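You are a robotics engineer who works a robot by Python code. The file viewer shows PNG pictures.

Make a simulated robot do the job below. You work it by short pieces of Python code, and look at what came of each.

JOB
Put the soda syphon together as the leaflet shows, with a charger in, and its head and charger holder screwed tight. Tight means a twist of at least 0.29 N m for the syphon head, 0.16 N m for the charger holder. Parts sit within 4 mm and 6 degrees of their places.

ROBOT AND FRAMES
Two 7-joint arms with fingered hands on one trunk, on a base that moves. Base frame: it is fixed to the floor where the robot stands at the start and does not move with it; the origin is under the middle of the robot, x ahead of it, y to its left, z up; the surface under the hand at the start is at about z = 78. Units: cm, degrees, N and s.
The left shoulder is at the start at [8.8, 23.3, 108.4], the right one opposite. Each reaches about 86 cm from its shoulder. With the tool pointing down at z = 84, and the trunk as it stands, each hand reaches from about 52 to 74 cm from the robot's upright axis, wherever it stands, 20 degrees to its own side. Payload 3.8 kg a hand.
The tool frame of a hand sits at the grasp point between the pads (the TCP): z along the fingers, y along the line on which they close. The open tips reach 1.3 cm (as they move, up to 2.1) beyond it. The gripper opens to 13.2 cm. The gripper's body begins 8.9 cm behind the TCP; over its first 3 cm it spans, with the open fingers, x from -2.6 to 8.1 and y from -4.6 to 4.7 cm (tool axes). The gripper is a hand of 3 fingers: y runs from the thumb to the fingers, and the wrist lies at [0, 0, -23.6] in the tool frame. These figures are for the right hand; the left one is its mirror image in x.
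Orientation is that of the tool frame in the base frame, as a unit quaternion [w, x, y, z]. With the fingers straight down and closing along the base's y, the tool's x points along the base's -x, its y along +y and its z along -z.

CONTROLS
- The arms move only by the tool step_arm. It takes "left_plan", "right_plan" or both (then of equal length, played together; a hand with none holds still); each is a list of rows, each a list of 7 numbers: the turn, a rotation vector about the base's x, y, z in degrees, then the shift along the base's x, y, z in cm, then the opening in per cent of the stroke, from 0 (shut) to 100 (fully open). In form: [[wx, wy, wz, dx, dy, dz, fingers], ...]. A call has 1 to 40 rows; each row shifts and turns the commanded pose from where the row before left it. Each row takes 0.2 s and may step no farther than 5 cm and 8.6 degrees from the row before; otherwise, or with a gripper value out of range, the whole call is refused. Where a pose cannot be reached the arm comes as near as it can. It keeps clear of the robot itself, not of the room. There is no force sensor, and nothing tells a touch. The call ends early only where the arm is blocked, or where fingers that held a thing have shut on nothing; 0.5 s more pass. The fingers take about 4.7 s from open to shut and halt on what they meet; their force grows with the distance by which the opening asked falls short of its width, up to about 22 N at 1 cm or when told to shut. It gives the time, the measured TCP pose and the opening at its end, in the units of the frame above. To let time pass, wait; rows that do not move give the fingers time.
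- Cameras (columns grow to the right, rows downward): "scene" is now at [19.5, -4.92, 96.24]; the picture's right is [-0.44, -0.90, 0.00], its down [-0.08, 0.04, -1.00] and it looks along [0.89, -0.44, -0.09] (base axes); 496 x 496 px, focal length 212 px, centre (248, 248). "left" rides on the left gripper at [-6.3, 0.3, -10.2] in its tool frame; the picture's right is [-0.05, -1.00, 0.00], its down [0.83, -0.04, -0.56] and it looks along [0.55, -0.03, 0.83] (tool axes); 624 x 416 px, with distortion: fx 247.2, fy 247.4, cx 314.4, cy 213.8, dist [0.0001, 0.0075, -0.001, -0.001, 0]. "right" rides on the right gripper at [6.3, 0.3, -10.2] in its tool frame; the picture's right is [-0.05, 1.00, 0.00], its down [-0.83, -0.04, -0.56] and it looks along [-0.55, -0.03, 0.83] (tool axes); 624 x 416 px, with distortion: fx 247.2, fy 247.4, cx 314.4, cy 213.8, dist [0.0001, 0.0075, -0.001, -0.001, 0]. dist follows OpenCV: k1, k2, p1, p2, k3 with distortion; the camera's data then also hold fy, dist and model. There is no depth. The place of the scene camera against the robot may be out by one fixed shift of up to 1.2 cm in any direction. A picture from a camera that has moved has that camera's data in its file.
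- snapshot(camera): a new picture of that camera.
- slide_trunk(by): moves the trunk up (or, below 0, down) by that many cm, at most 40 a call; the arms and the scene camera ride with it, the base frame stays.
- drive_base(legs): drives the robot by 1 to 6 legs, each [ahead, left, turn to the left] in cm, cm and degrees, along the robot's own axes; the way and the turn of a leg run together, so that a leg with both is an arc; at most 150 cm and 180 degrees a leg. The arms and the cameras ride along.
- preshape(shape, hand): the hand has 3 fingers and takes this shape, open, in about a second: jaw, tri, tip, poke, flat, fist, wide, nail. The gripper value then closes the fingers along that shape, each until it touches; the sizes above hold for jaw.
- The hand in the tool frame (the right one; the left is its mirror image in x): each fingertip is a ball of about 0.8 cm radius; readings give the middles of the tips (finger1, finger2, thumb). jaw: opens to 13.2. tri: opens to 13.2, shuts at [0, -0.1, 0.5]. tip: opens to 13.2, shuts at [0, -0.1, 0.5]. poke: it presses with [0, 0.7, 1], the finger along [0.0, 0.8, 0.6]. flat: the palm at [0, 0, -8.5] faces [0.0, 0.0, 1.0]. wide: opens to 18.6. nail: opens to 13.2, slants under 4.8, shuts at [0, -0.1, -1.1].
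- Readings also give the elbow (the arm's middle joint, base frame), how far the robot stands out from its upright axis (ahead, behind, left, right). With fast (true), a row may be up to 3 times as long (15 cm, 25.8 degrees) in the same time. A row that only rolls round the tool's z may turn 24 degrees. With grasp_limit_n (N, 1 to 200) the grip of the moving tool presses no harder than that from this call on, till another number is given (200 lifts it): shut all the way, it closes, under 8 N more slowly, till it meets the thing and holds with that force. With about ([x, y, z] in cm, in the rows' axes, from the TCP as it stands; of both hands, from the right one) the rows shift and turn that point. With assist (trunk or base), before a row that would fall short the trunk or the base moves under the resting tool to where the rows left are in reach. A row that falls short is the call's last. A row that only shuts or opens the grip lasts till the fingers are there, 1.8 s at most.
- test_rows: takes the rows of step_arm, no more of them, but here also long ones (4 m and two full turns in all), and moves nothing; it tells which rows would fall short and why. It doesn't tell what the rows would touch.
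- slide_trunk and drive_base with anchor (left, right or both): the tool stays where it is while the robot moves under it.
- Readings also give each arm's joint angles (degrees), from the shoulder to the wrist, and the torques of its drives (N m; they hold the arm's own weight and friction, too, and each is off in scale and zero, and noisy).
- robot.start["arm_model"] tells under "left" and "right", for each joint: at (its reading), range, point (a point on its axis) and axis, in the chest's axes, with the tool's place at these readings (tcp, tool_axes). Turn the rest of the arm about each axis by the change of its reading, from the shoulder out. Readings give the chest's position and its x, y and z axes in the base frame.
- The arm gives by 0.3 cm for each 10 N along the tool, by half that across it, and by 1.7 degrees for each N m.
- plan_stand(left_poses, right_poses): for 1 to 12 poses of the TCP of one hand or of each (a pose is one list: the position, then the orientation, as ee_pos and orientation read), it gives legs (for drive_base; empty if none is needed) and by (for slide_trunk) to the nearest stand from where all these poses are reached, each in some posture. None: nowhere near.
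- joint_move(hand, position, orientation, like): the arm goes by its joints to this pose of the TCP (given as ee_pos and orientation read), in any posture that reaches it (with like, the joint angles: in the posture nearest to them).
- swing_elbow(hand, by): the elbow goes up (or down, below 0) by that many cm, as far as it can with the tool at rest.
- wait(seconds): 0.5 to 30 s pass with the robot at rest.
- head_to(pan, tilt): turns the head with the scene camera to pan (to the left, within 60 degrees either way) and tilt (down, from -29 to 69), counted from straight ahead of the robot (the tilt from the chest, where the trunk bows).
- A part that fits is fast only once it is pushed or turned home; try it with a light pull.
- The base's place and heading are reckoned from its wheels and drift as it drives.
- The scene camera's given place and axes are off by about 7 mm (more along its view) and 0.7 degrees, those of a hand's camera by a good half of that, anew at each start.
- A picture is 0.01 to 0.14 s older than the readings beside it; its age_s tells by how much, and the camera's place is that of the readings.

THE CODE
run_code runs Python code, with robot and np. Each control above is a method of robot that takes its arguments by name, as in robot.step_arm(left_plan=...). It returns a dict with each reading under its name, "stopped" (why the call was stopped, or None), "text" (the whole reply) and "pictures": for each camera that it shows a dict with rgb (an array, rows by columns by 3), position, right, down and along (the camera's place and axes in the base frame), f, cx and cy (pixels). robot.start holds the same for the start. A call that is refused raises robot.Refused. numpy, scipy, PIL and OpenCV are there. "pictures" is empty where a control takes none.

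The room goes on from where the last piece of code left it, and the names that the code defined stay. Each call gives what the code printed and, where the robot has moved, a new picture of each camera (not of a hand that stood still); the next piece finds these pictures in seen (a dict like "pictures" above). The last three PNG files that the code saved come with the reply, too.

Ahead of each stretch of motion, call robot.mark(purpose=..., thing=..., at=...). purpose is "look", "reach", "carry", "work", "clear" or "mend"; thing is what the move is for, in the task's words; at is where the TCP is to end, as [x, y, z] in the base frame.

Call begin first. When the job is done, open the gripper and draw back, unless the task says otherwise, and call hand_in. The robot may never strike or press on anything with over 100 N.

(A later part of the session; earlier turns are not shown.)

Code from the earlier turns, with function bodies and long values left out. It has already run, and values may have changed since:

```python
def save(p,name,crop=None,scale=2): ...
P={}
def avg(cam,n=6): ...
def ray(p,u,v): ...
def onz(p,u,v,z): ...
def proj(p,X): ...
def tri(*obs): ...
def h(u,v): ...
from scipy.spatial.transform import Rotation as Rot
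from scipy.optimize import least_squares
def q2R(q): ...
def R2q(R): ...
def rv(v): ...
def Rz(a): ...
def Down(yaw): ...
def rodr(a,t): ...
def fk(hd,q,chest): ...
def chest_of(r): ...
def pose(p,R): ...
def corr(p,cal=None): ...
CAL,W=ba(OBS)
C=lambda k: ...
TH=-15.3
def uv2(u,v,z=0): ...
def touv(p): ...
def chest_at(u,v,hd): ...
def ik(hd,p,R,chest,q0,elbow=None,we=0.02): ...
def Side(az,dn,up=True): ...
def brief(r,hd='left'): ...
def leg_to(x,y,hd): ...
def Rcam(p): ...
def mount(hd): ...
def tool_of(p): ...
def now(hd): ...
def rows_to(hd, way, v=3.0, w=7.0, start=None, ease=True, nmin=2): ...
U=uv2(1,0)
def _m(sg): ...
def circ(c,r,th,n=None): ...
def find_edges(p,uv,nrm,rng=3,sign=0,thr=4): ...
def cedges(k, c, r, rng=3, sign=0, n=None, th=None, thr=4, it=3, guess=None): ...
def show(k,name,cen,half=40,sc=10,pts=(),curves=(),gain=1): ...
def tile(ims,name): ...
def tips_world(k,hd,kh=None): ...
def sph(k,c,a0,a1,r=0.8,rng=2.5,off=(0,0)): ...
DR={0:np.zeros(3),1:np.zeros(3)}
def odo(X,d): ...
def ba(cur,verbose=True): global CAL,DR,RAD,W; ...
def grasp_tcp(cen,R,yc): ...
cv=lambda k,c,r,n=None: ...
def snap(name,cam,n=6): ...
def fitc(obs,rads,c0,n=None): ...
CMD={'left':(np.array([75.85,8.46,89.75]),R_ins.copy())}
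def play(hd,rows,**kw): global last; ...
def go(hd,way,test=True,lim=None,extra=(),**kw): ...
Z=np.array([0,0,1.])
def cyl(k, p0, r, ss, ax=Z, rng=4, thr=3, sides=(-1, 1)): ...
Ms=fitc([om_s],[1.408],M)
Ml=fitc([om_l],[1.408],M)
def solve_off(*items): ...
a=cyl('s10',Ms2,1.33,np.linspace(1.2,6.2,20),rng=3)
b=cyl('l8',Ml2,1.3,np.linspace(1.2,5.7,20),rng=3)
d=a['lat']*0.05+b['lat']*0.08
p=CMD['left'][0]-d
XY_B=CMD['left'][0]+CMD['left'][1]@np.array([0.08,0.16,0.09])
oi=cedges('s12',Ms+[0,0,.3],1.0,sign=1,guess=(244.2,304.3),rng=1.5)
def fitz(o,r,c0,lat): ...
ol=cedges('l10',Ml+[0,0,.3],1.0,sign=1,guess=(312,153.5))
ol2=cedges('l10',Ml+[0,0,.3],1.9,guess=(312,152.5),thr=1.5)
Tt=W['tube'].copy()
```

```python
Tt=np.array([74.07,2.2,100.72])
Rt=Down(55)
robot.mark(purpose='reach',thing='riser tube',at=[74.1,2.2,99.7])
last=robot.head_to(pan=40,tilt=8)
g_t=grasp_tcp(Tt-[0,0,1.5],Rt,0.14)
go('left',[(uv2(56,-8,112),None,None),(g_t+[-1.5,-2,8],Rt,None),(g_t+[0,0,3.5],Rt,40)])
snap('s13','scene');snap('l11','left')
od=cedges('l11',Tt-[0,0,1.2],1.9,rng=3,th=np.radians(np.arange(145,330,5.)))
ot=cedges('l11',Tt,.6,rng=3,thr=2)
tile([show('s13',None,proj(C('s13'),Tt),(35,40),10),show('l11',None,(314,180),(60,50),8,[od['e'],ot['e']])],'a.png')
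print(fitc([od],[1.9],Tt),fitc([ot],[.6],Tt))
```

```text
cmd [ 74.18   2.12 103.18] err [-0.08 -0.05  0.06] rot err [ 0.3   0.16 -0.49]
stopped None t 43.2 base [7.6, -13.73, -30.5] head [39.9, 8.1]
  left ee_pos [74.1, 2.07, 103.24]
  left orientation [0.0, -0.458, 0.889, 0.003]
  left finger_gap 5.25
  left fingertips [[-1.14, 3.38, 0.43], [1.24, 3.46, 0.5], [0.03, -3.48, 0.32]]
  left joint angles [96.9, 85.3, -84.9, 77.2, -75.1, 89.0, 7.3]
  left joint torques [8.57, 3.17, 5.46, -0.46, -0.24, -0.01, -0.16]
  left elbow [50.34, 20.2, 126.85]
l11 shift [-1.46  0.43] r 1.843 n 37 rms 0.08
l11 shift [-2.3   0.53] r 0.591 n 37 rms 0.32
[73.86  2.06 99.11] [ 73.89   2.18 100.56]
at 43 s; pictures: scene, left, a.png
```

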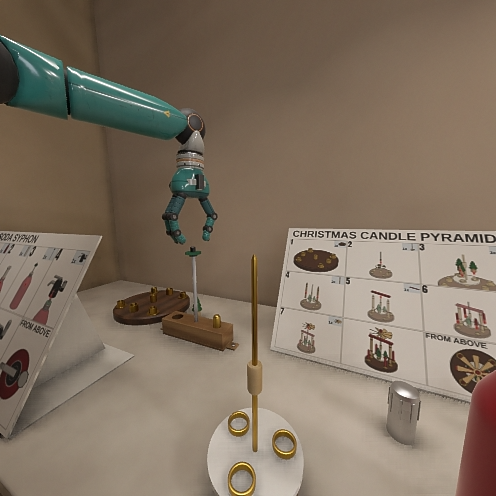

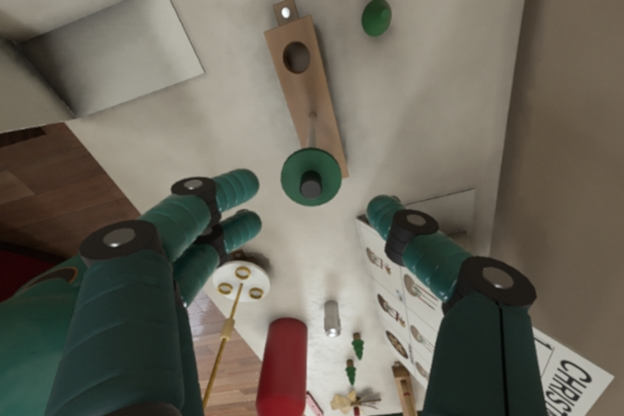

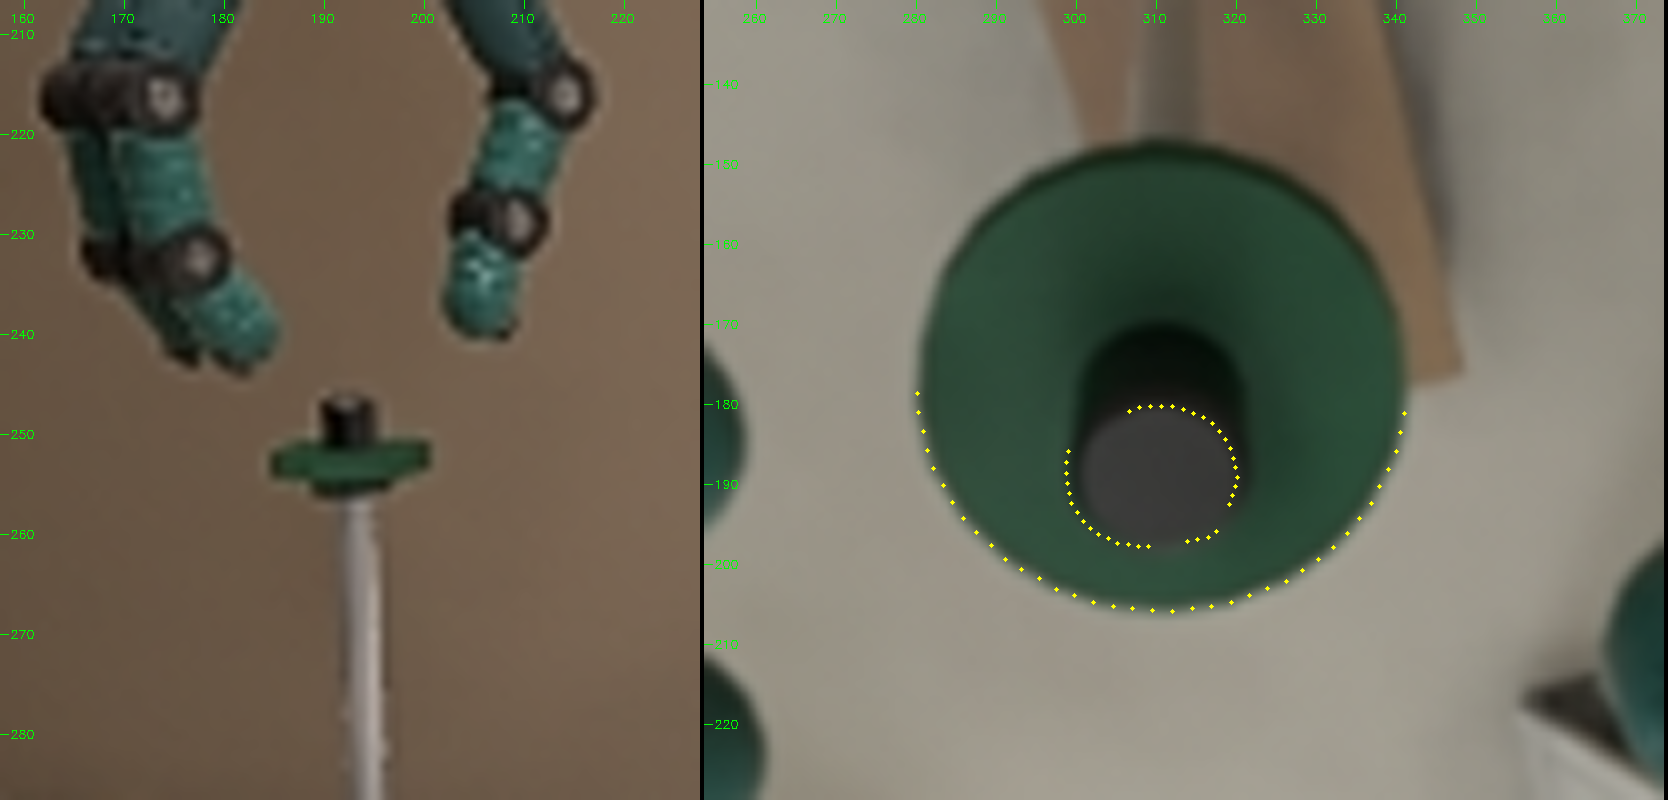

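```python
od3=cedges('l3',Tt-[0,0,1.3],1.88,rng=2.5,th=np.radians(np.r_[np.arange(170,228,4.),np.arange(282,340,4.)]))
f=lambda x:np.concatenate([((proj(C(o['k']),circ(x[:3]+(U*x[4] if o['k']=='l3' else 0),x[3],o['th']))-o['e'])*o['nr']).sum(1) for o in (od,od3)])
x=least_squares(f,np.r_[Tt,1.9,0]).x; print(x)
o_,d_=ray(C('s13'),192.7,252.6); print('disc mid from scene',o_+d_*((Tt-o_)@d_))
T=tips_world('s13','left','l11'); print(T,proj(C('s13'),T))
p11,R11=tool_of(P['l11']); print(p11,R11.T@(x[:3]-p11))
```

```text
l3 shift [-1.75  1.66] r 1.822 n 29 rms 0.13
[74.    2.26 99.62  1.82 -0.07]
disc mid from scene [73.81  2.28 99.46]
[[ 72.06   5.05 102.79]
 [ 70.62   3.16 102.72]
 [ 76.98   0.13 102.86]] [[177.22 239.16]
 [182.25 240.26]
 [205.6  236.89]]
[ 74.16   2.16 103.2 ] [0.02 0.17 3.58]
at 43 s; pictures: none, as the robot has not moved
```

```python
g_t=CMD['left'][0]+Rt@np.array([0.0,0.02,3.38])
go('left',[(g_t,Rt,37)],v=1.5,lim=10,extra=[[0,0,0,0,0,0,0]])
snap('l12','left')
if 2.6<last['left_finger_gap']<3.4:
    robot.mark(purpose='carry',thing='riser tube',at=[41.8,-36.8,102])
    go('left',[(g_t+[0,0,5.5],None,None)],v=1.2)
snap('s14','scene');snap('l13','left')
tile([show('s14',None,(195,270),(35,65),7),show('l12',None,(314,170),(60,80),5),show('l13',None,(314,170),(60,80),5)],'a.png')
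```

```text
cmd [74.17  2.13 99.8 ] err [0.03 0.15 0.12] rot err [ 0.2   0.11 -0.33]
stopped None t 46.2 base [7.6, -13.73, -30.5] head [39.9, 8.1]
  left ee_pos [74.2, 2.28, 99.92]
  left orientation [0.0, -0.459, 0.888, 0.002]
  left finger_gap 2.99
  left fingertips [[-1.22, 2.28, 0.51], [1.24, 2.29, 0.48], [-0.02, -2.33, 0.46]]
  left joint angles [93.3, 85.1, -85.4, 78.6, -75.6, 84.7, 7.8]
  left joint torques [8.6, 2.97, 5.49, -0.89, -0.22, 0.02, -0.22]
  left elbow [50.37, 20.02, 125.56]
cmd [ 74.17   2.13 105.3 ] err [-0.06 -0.11  0.11] rot err [ 0.2   0.11 -0.38]
stopped None t 48.0 base [7.6, -13.73, -30.5] head [39.9, 8.1]
  left ee_pos [74.11, 2.02, 105.41]
  left orientation [0.0, -0.459, 0.889, 0.002]
  left finger_gap 2.96
  left fingertips [[-1.22, 2.28, 0.51], [1.24, 2.29, 0.48], [-0.02, -2.33, 0.46]]
  left joint angles [98.2, 85.3, -82.9, 76.0, -75.3, 92.4, 7.0]
  left joint torques [8.84, 2.39, 5.54, -0.79, -0.23, 0.13, -0.19]
  left elbow [50.31, 19.91, 127.32]
at 48 s; pictures: scene, left, a.png
```

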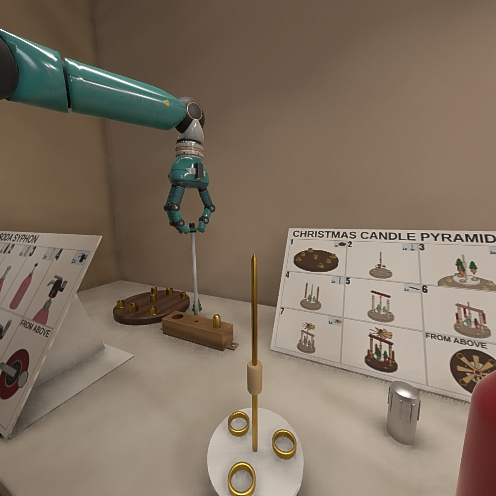

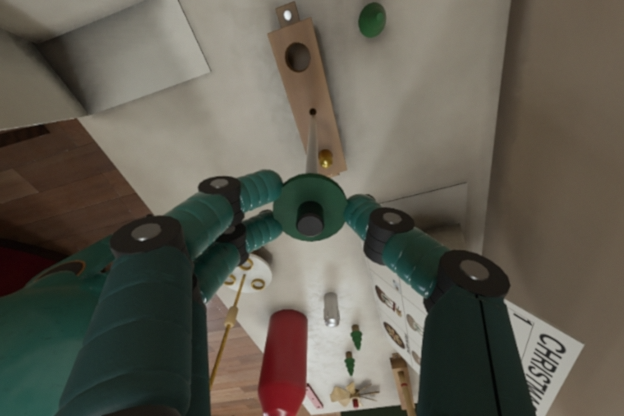

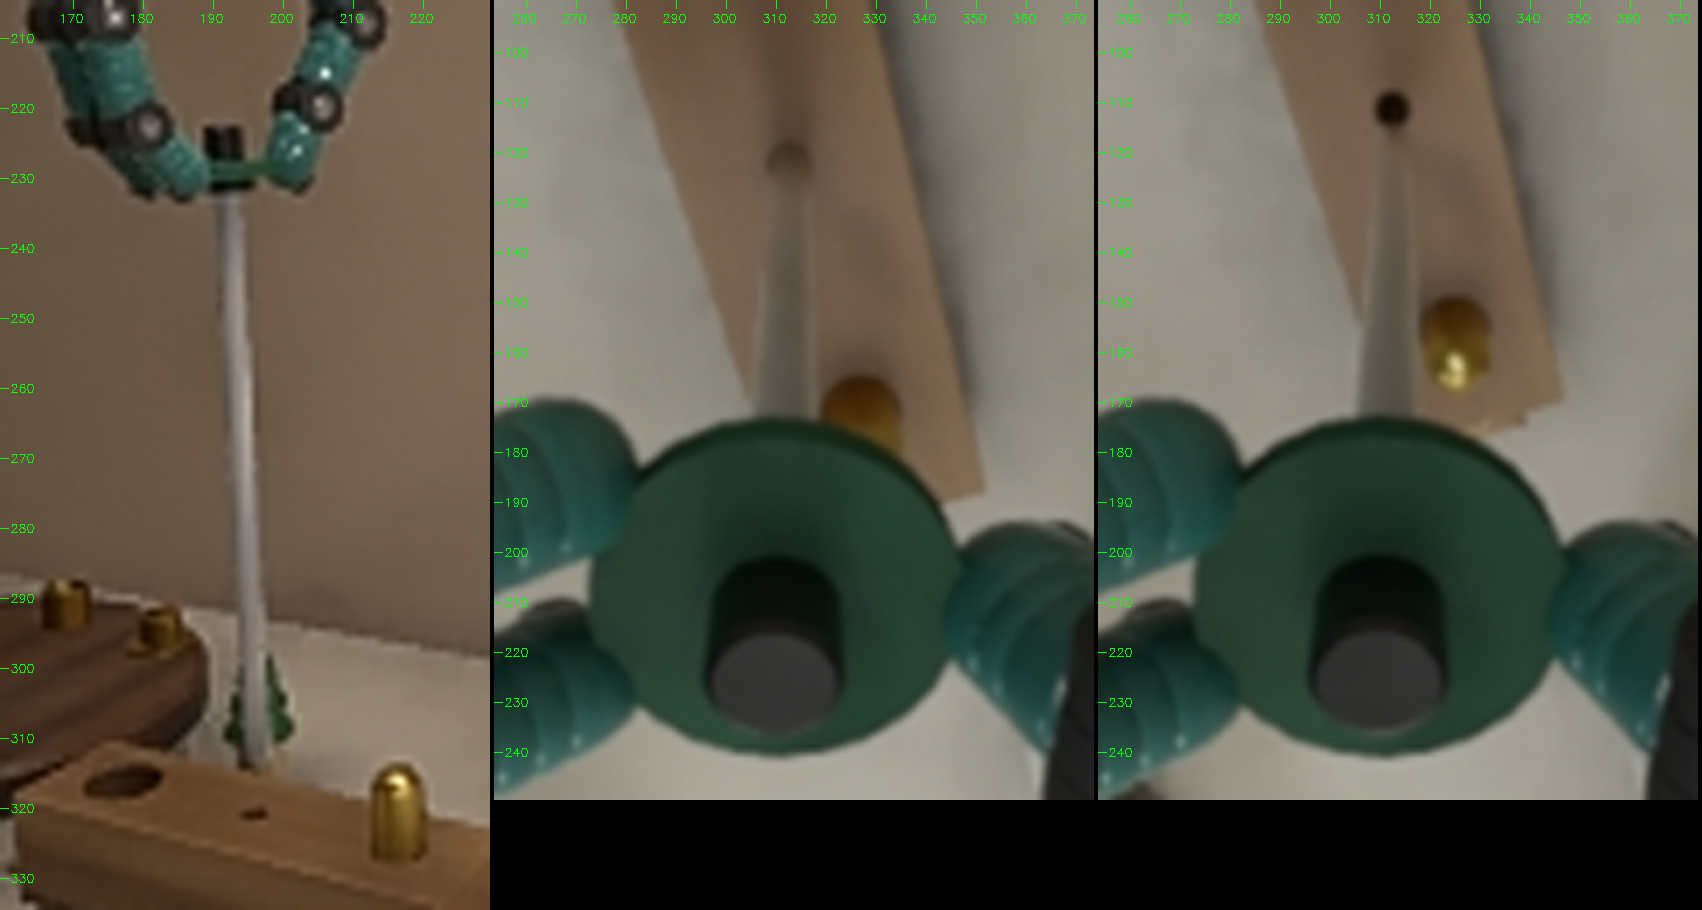

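```python
over=np.r_[(XY_B-Rt@np.array([0.03,0.15,0]))[:2],123.9]
r=go('left',[(uv2(67,19,111),None,None),(uv2(60,-2,121.5),None,None),(over+uv2(1.5,3.5,0.6),None,None),(over,None,None)],v=2.6)
if r:
    last=robot.head_to(pan=-5,tilt=0)
    snap('s15','scene');snap('l14','left')
    tile([show('s15',None,(246,255),(35,60),8),show('l14',None,(314,135),(50,60),8)],'a.png')
```

```text
cmd [ 41.79 -36.77 123.9 ] err [-0.13  0.    0.04] rot err [ 0.2   0.11 -0.23]
stopped None t 53.1 base [7.6, -13.73, -30.5] head [39.9, 8.1]
  left ee_pos [41.66, -36.77, 123.94]
  left orientation [0.0, -0.46, 0.888, 0.002]
  left finger_gap 2.96
  left fingertips [[-1.22, 2.28, 0.51], [1.24, 2.29, 0.48], [-0.02, -2.33, 0.46]]
  left joint angles [135.0, 34.8, -80.4, 71.7, -54.4, 102.3, 64.9]
  left joint torques [9.75, 3.43, 4.3, -3.45, -0.28, -0.02, -0.26]
  left elbow [44.25, -8.16, 139.43]
at 55 s; pictures: scene, left, a.png
```

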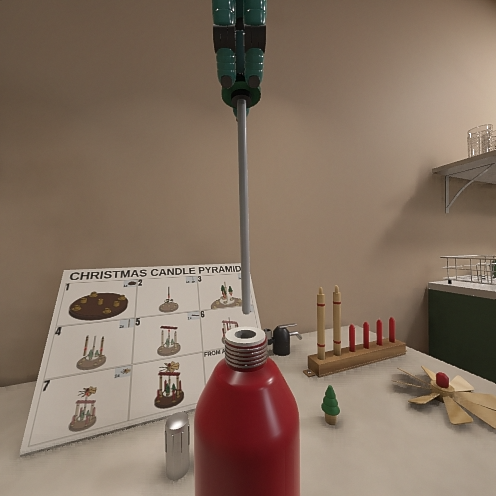

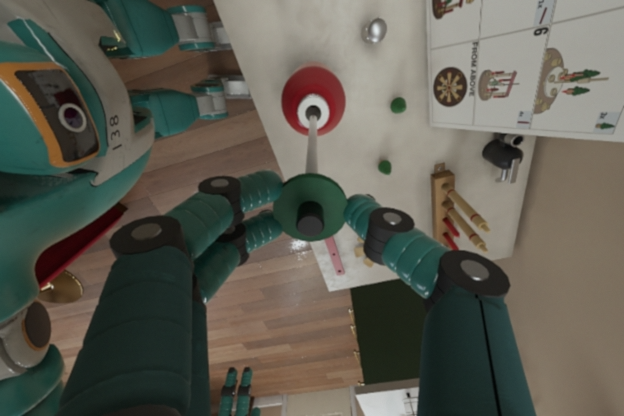

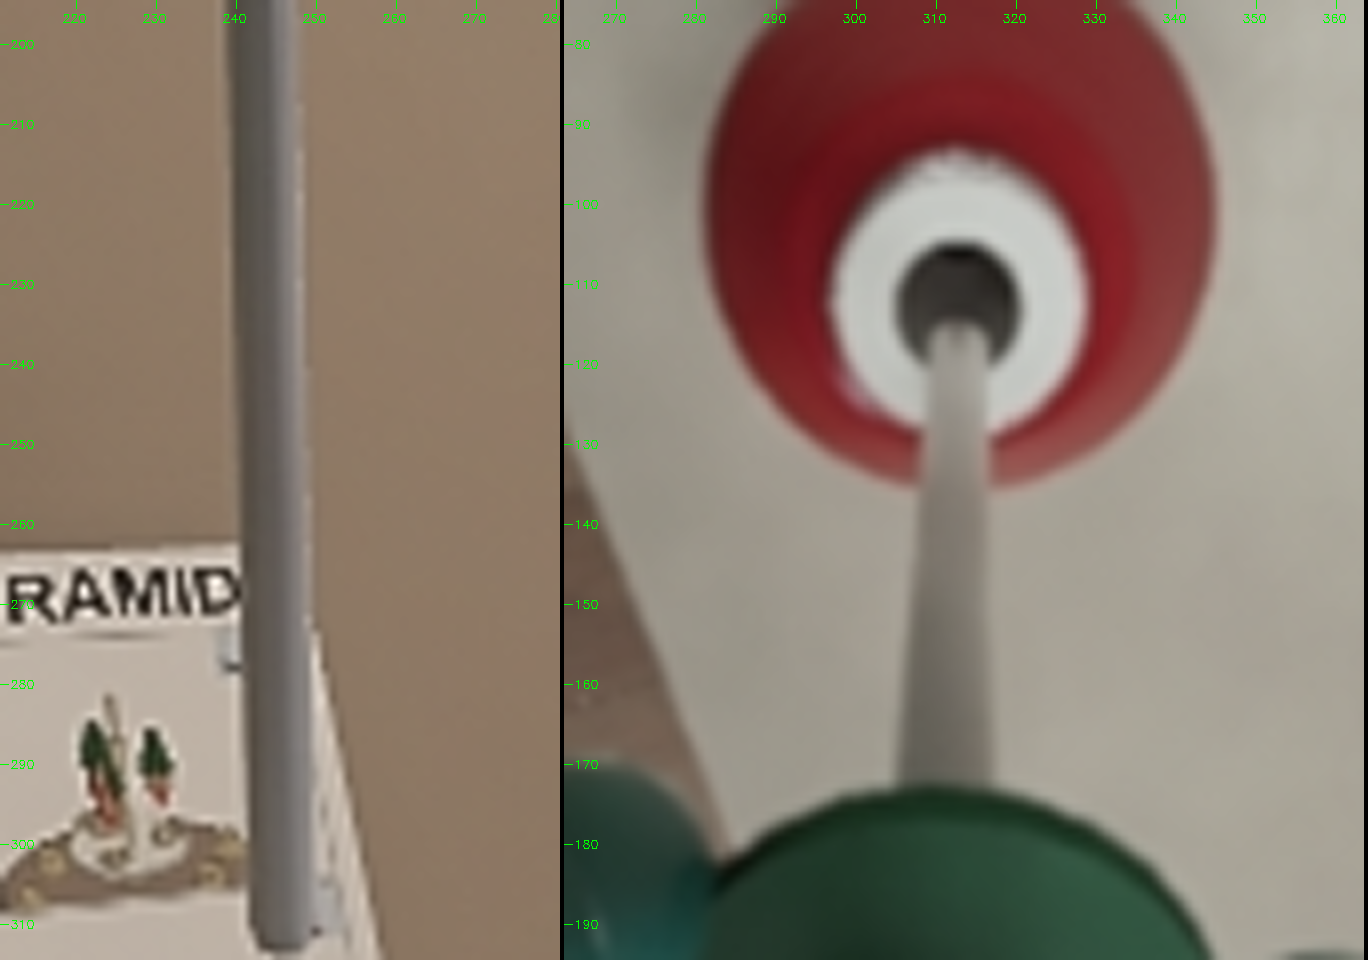

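```python
oi=cedges('s15',Ms+[0,0,.3],1.0,sign=1,rng=2.5); x=fitz(oi,1,Ms,a['lat']); I_s=Ms+a['lat']*x[0]+Z*x[1]
q=cyl('s15',I_s,.4,np.linspace(7,20,30),rng=3); print(q['off'](1.5),q['off'](22))
if abs(q['off'](1.5))<0.3:
    go('left',[(np.r_[over[:2],120.5],None,None),(np.r_[over[:2],102.7],None,None)],v=1.5)
    snap('s16','scene');snap('l15','left')
    tile([show('s16',None,(246,320),(40,40),10),show('l15',None,(312,195),(55,50),8)],'a.png')
```

```text
s15 shift [-0.6  -0.25] r 1.0 n 48 rms 0.12
s15 lat [-0.57 -0.82  0.  ] off -0.142 at 13.5 slope -0.67 deg r 0.289 n 45/48
-0.0027269120244291234 -0.24135236702506419
cmd [ 41.79 -36.77 102.7 ] err [-0.09  0.04 -0.01] rot err [ 0.2   0.11 -0.23]
stopped None t 58.4 base [7.6, -13.73, -30.5] head [-4.9, 0.0]
  left ee_pos [41.7, -36.73, 102.69]
  left orientation [0.0, -0.46, 0.888, 0.002]
  left finger_gap 2.97
  left fingertips [[-1.26, 2.2, 0.51], [1.24, 2.29, 0.48], [-0.02, -2.33, 0.46]]
  left joint angles [118.1, 35.0, -88.3, 94.2, -68.8, 79.3, 75.7]
  left joint torques [10.52, 3.17, 5.23, -1.38, -0.26, 0.0, -0.18]
  left elbow [49.93, -8.48, 131.07]
at 58 s; pictures: scene, left, a.png
```

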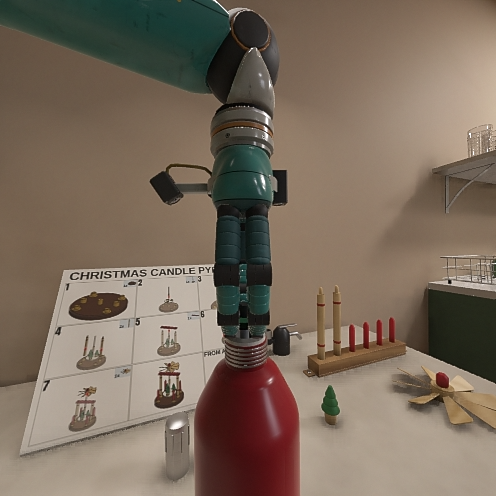

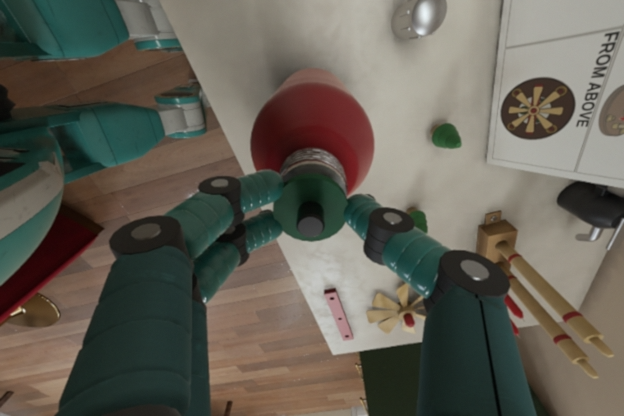

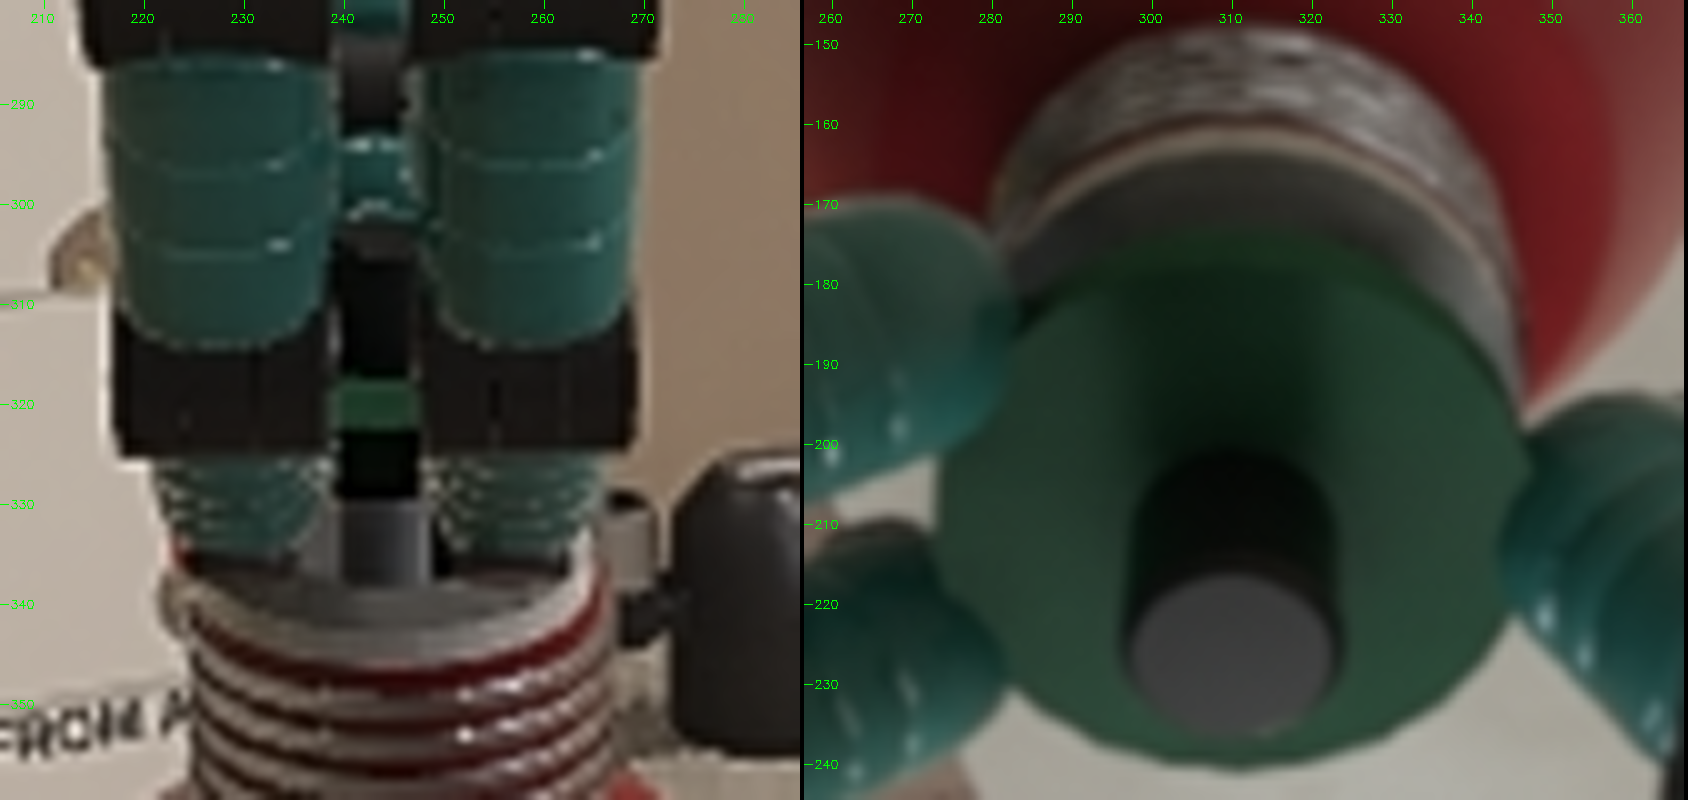

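```python
go('left',[(CMD['left'][0]-[0,0,1.42],None,None)],v=0.4,ease=False)
snap('s17','scene');snap('l16','left')
robot.mark(purpose='clear',thing='riser tube',at=[41.8,-36.8,109])
play('left',[[0,0,0,0,0,0,40]])
go('left',[(CMD['left'][0]+[0,0,8],None,55)],v=2.2)
snap('s18','scene');snap('l17','left')
tile([show('s17',None,(246,325),(30,40),9),show('s18',None,(246,325),(30,40),9),show('l17',None,(312,150),(40,45),8)],'a.png')
```

```text
cmd [ 41.79 -36.77 101.28] err [-0.11  0.04  0.15] rot err [ 0.15 -0.05 -0.23]
stopped None t 59.4 base [7.6, -13.73, -30.5] head [-4.9, 0.0]
  left ee_pos [41.68, -36.73, 101.43]
  left orientation [0.001, -0.46, 0.888, 0.001]
  left finger_gap 2.97
  left fingertips [[-1.26, 2.2, 0.51], [1.24, 2.29, 0.48], [-0.02, -2.33, 0.46]]
  left joint angles [117.1, 34.6, -89.0, 94.6, -70.0, 78.2, 76.1]
  left joint torques [9.03, 2.67, 3.85, -1.26, -0.24, 0.03, -0.26]
  left elbow [49.82, -8.66, 130.11]
cmd [ 41.79 -36.77 101.28] err [0.02 0.05 0.  ] rot err [ 0.2   0.11 -0.23]
cmd [ 41.79 -36.77 109.28] err [ 0.04 -0.02  0.17] rot err [ 0.2   0.11 -0.23]
stopped None t 62.0 base [7.6, -13.73, -30.5] head [-4.9, 0.0]
  left ee_pos [41.83, -36.79, 109.45]
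  left orientation [0.0, -0.46, 0.888, 0.002]
  left finger_gap 7.15
  left fingertips [[-1.18, 4.47, 0.57], [1.21, 4.33, 0.49], [0.02, -4.54, 0.43]]
  left joint angles [123.1, 36.4, -85.3, 90.3, -63.2, 85.4, 72.8]
  left joint torques [10.18, 3.38, 5.03, -2.68, -0.16, 0.12, -0.27]
  left elbow [48.7, -7.89, 134.03]
at 62 s; pictures: scene, left, a.png
```

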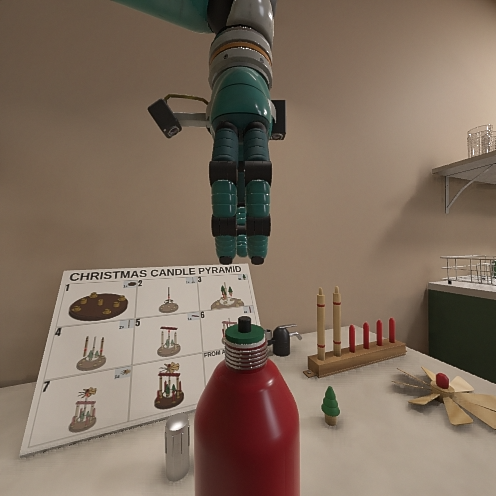

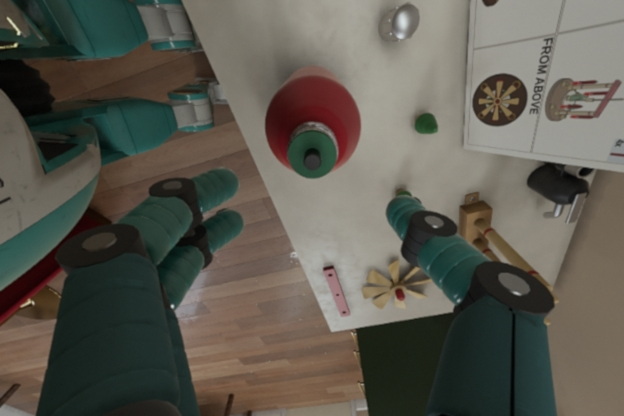

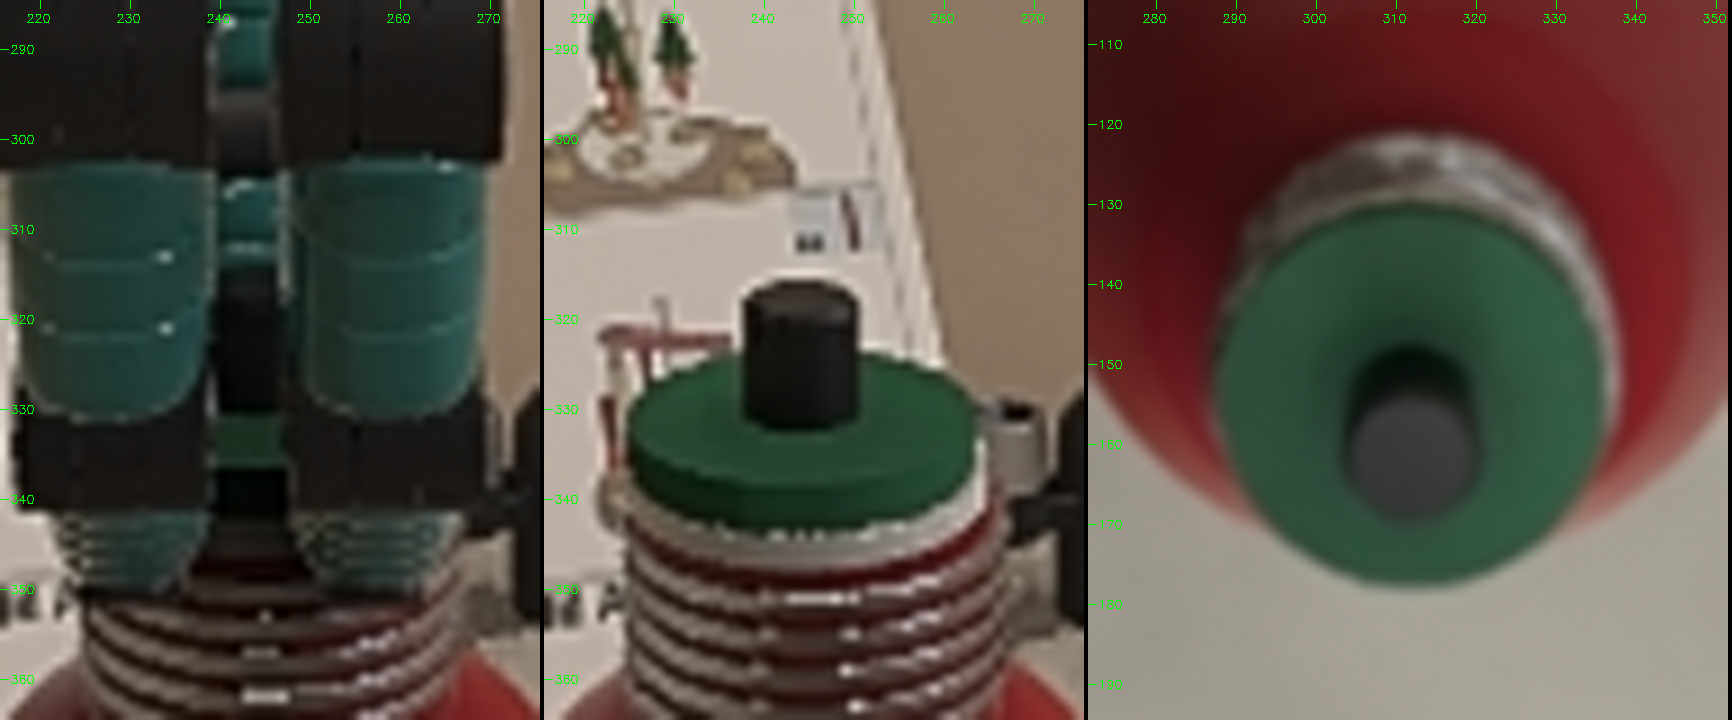

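```python
tile([show('s18',None,(282,338),(26,26),11,gain=1.5),show('l17',None,(560,190),(40,36),8,gain=1.8),show('l14',None,(504,157),(32,32),9,gain=1.8)],'a.png')
```

```text
at 62 s; pictures: a.png
```

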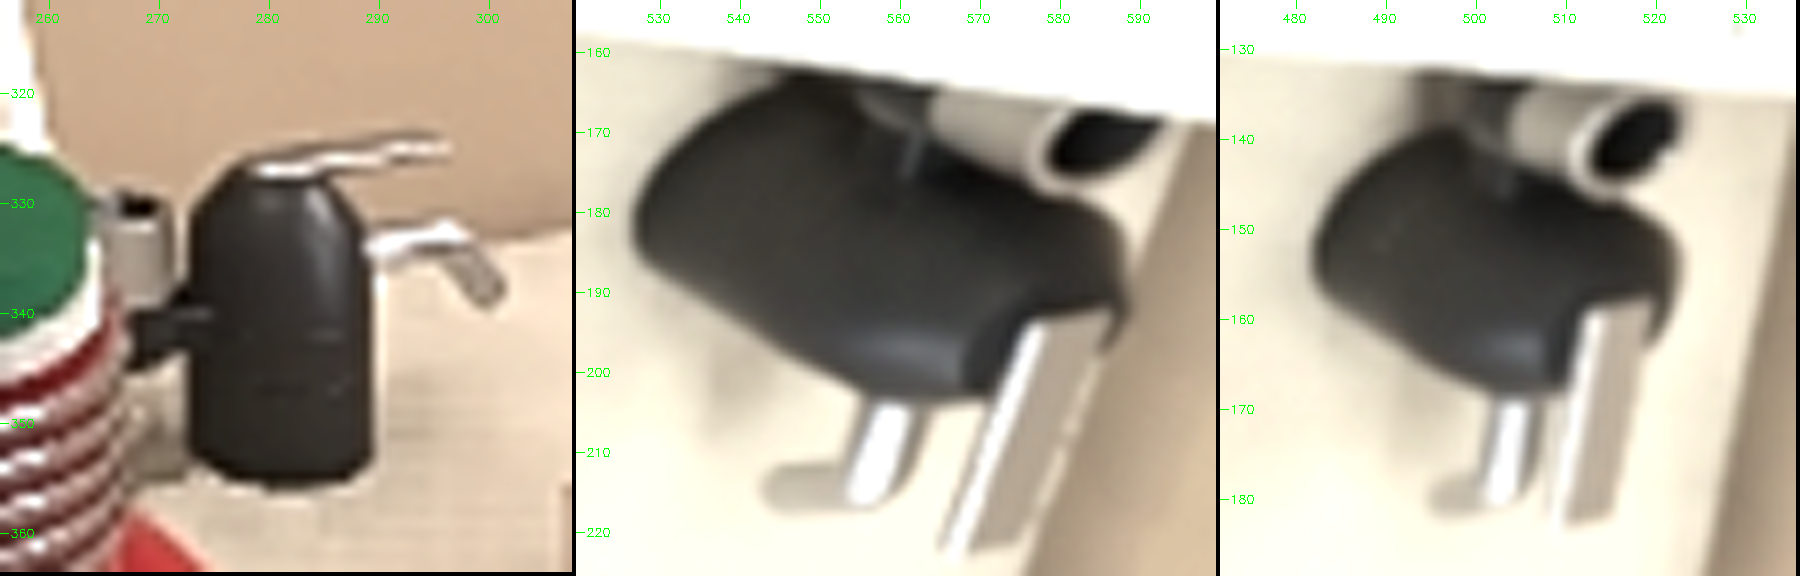

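```python
sock=tri((C('s18'),268.1,330.4),(C('l14'),517.4,140.2),(C('l17'),585.5,170.5))
lev0=tri((C('s18'),279,327),(C('l14'),516.5,158),(C('l17'),582.3,192.7))
lev1=tri((C('s18'),296,325),(C('l14'),512.8,182.6),(C('l17'),571.5,222))
sp=tri((C('s18'),300,338.5),(C('l14'),496,180),(C('l17'),544,214.5))
for n,v in zip(['sock','lev0','lev1','spout'],[sock,lev0,lev1,sp]): print(n,v,touv(v[0]))
dv=sock[0]-lev1[0]; print('socket dir',np.degrees(np.arctan2(dv[1],dv[0])))
print(onz(C('s18'),281,352.7,78.2))
print('leaflet corner',touv(onz(C('l17'),466,152,78.4)),touv(W['xTR']))
print('posts',touv(tri((C('s9'),*h(639,531)),(C('l7'),*h(1078,522)))[0]),touv(tri((C('s9'),*h(671,526)),(C('l7'),*h(1056,561)))[0]))
print('wall',touv(onz(C('l17'),585,215,78.2)))
print('counter',touv(onz(C('r2'),183,142,0)),touv(onz(C('s4'),417,368,0)))
q0=np.array(last['left_joint angles'])
for st in [(11,-50,-45),(12,-46,-45),(13,-52,-35),(14,-55,-30),(15,-58,-22)]:
    ch2=chest_at(st[0],st[1],TH+st[2])
    for yaw in [-110,70]:
        q,e,pts=ik('left',uv2(85,-48,84),Down(yaw),ch2,q0); print(st,yaw,q.round(),round(e,2),'elbow',touv(pts[3]),'sh',touv(pts[1]))
```

```text
sock (array([ 70.73, -65.32,  85.28]), [0.16, 0.17, 0.02]) [ 85.46 -44.34  85.28]
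lev0 (array([ 69.85, -68.83,  85.73]), [0.12, 0.14, 0.05]) [ 85.54 -47.96  85.73]
lev1 (array([ 68.48, -74.67,  85.41]), [0.07, 0.13, 0.07]) [ 85.76 -53.96  85.41]
spout (array([ 67.1 , -75.  ,  81.71]), [0.05, 0.06, 0.09]) [ 84.51 -54.64  81.71]
socket dir 76.45827974530516
[ 69.5  -69.36  78.2 ]
leaflet corner [ 72.23 -39.84  78.4 ] [ 86.44 -38.93 104.53]
posts [ 73.76 -53.28  98.85] [ 73.17 -57.73  99.22]
wall [ 95.02 -60.54  78.2 ]
counter [  38.7  -134.12    0.  ] [  37.09 -134.37    0.  ]
(11, -50, -45) -110 [  76.   74.  -87.   57.  -73.   69. -143.] 0.0 elbow [ 62.23 -31.46 117.74] sh [ 30.1  -35.47 118.33]
(11, -50, -45) 70 [ 81.  73. -98.  57. -67.  65.  36.] 0.0 elbow [ 62.31 -32.25 119.12] sh [ 30.11 -35.56 118.51]
(12, -46, -45) -110 [  78.   70.  -88.   57.  -75.   69. -139.] 0.0 elbow [ 63.43 -29.77 117.46] sh [ 31.11 -31.5  118.4 ]
(12, -46, -45) 70 [ 83.  70. -98.  57. -68.  66.  40.] 0.0 elbow [ 63.47 -30.52 118.85] sh [ 31.11 -31.58 118.56]
(13, -52, -35) -110 [  81.   62.  -88.   52.  -76.   71. -144.] 0.0 elbow [ 61.52 -31.78 116.61] sh [ 29.31 -34.45 118.5 ]
(13, -52, -35) 70 [ 85.  61. -97.  52. -70.  68.  35.] 0.0 elbow [ 61.62 -32.36 117.81] sh [ 29.32 -34.51 118.62]
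(14, -55, -30) -110 [  82.   58.  -88.   51.  -77.   72. -147.] 0.0 elbow [ 60.85 -32.68 116.38] sh [ 28.73 -36.12 118.54]
(14, -55, -30) 70 [ 86.  58. -96.  51. -71.  69.  33.] 0.0 elbow [ 60.96 -33.2  117.52] sh [ 28.74 -36.16 118.65]
(15, -58, -22) -110 [  85.   48.  -88.   42.  -77.   74. -153.] 0.01 elbow [ 59.12 -35.18 115.42] sh [ 26.97 -37.29 118.63]
(15, -58, -22) 70 [ 87.  48. -95.  42. -71.  71.  27.] 0.0 elbow [ 59.21 -35.52 116.24] sh [ 26.98 -37.32 118.7 ]
at 62 s; pictures: none, as the robot has not moved
```

```python
robot.mark(purpose='reach',thing='syphon head',at=[69.8,-69.3,82.5])
def recmd():
    for hd in ['left','right']:
        p,R=now(hd); R2=q2R(last[hd+'_orientation'])
        CMD[hd]=((p+np.array(last[hd+'_ee_pos']))/2,Rot.from_matrix([R,R2]).mean().as_matrix())
STAND2=(*uv2(12,-55)[:2],TH-40)
last=robot.drive_base(legs=[leg_to(*STAND2)]); brief(last)
last=robot.head_to(pan=45,tilt=12); brief(last)
CUR=2; DR[2]=np.zeros(3); recmd()
snap('s19','scene');snap('l18','left')
show('s19','a.png',(248,248),248,2,[proj(C('s19'),[W[n] for n in ['xTR','xBL','xTL','t1','t2','holder']]+[sock[0],lev1[0],sp[0]])])
```

```text
stopped None t 66.1 base [-2.62, -55.99, -55.3] head [-4.9, 0.0]
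  left ee_pos [18.25, -91.73, 109.3]
  left orientation [0.001, -0.257, 0.967, 0.002]
  left finger_gap 7.15
  left fingertips [[-1.18, 4.47, 0.57], [1.21, 4.33, 0.49], [0.02, -4.54, 0.43]]
  left joint angles [123.1, 36.4, -85.4, 90.3, -63.2, 85.4, 72.8]
  left joint torques [10.15, 3.74, 5.23, -1.96, -0.2, -0.02, -0.22]
  left elbow [36.87, -68.54, 134.1]
stopped None t 67.7 base [-2.64, -56.01, -55.3] head [45.0, 11.9]
  left ee_pos [18.17, -91.84, 109.35]
  left orientation [0.001, -0.257, 0.967, 0.002]
  left finger_gap 7.15
  left fingertips [[-1.18, 4.47, 0.57], [1.21, 4.33, 0.49], [0.02, -4.54, 0.43]]
  left joint angles [123.1, 36.4, -85.4, 90.3, -63.2, 85.4, 72.8]
  left joint torques [10.5, 3.48, 5.18, -2.42, -0.21, 0.07, -0.21]
  left elbow [36.87, -68.54, 134.1]
at 68 s; pictures: scene, right, left, a.png
```

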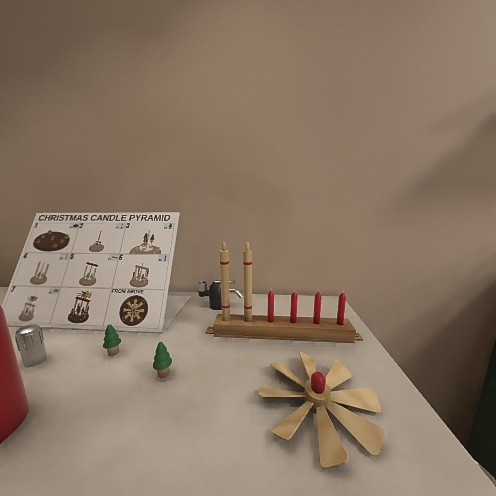

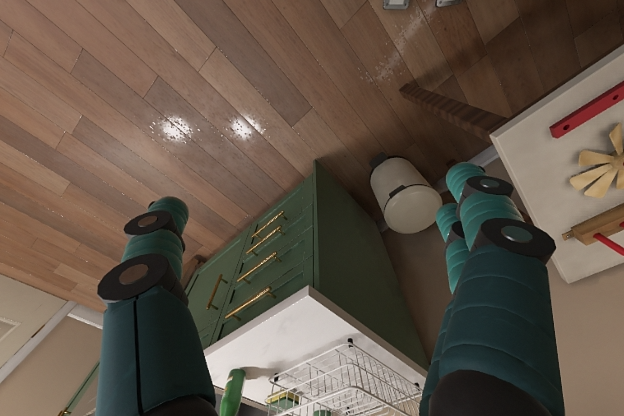

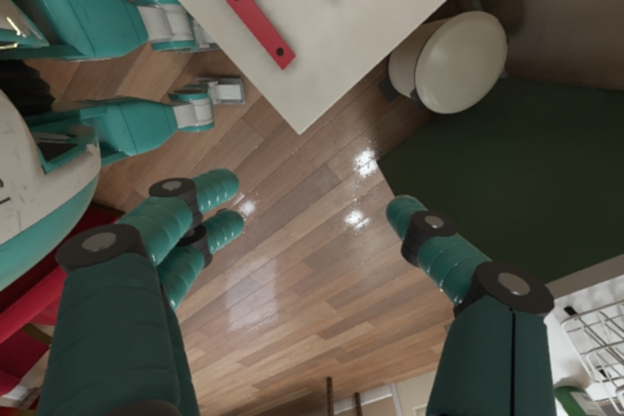

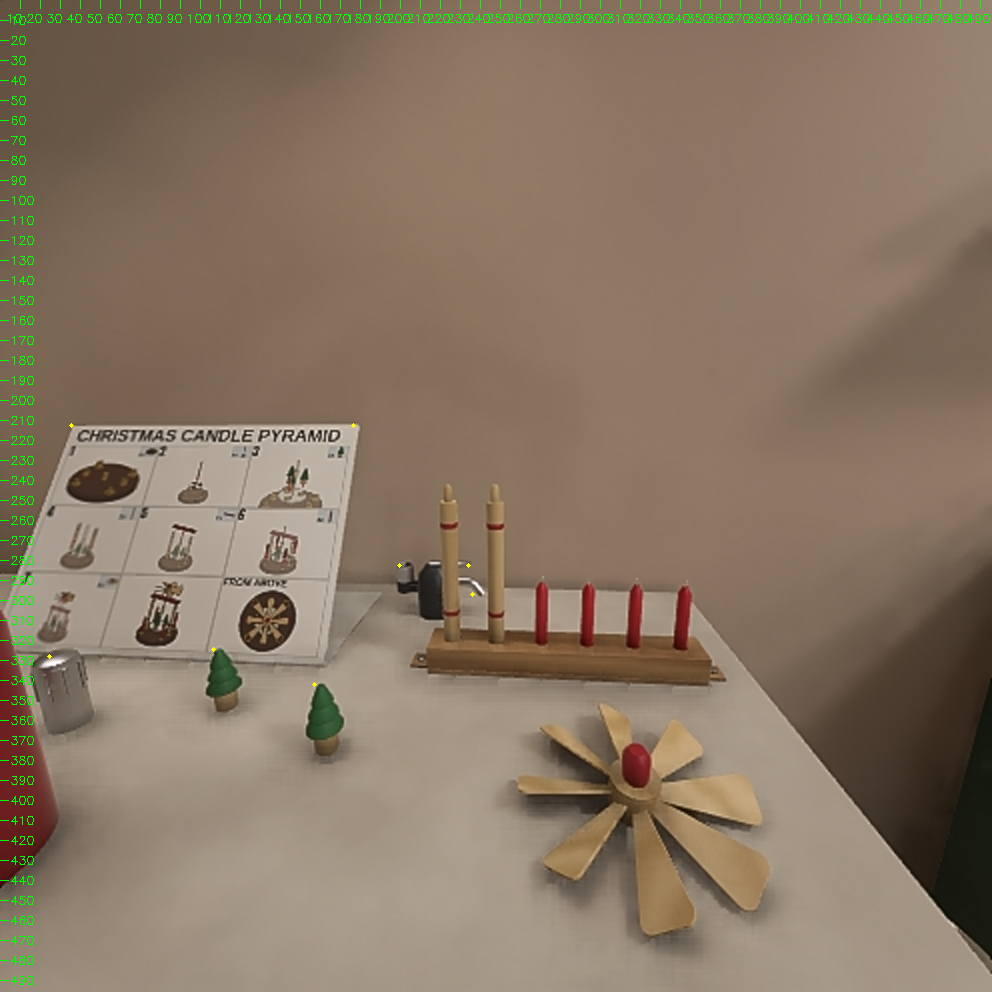

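```python
Hd=uv2(85.5,-49.2,78.2); YH=-103.5
go('left',[(uv2(78,-52,108),Down(-90),55),(Hd+[0,0,23],Down(YH),55)])
snap('s20','scene');snap('l19','left')
show('s20','a.png',(190,200),(110,130),4)
show('l19','b.png',(314,130),(60,70),7,gain=1.6,curves=[cv('l19',Hd,2.45),cv('l19',Hd+[0,0,5.6],2.45)])
```

```text
cmd [ 69.49 -70.02 101.2 ] err [ 0.13 -0.08  0.01] rot err [-0.27 -0.21 -0.15]
stopped None t 72.8 base [-2.64, -56.01, -55.3] head [45.0, 11.9]
  left ee_pos [69.62, -70.1, 101.21]
  left orientation [0.003, 0.786, 0.618, 0.0]
  left finger_gap 7.16
  left fingertips [[-1.18, 4.47, 0.57], [1.21, 4.33, 0.49], [0.02, -4.54, 0.43]]
  left joint angles [90.4, 79.2, -79.6, 60.2, -77.9, 89.5, -137.5]
  left joint torques [9.09, 4.17, 4.76, 0.08, -0.25, -0.08, -0.16]
  left elbow [50.49, -46.86, 124.34]
at 73 s; pictures: scene, left, a.png, b.png
```

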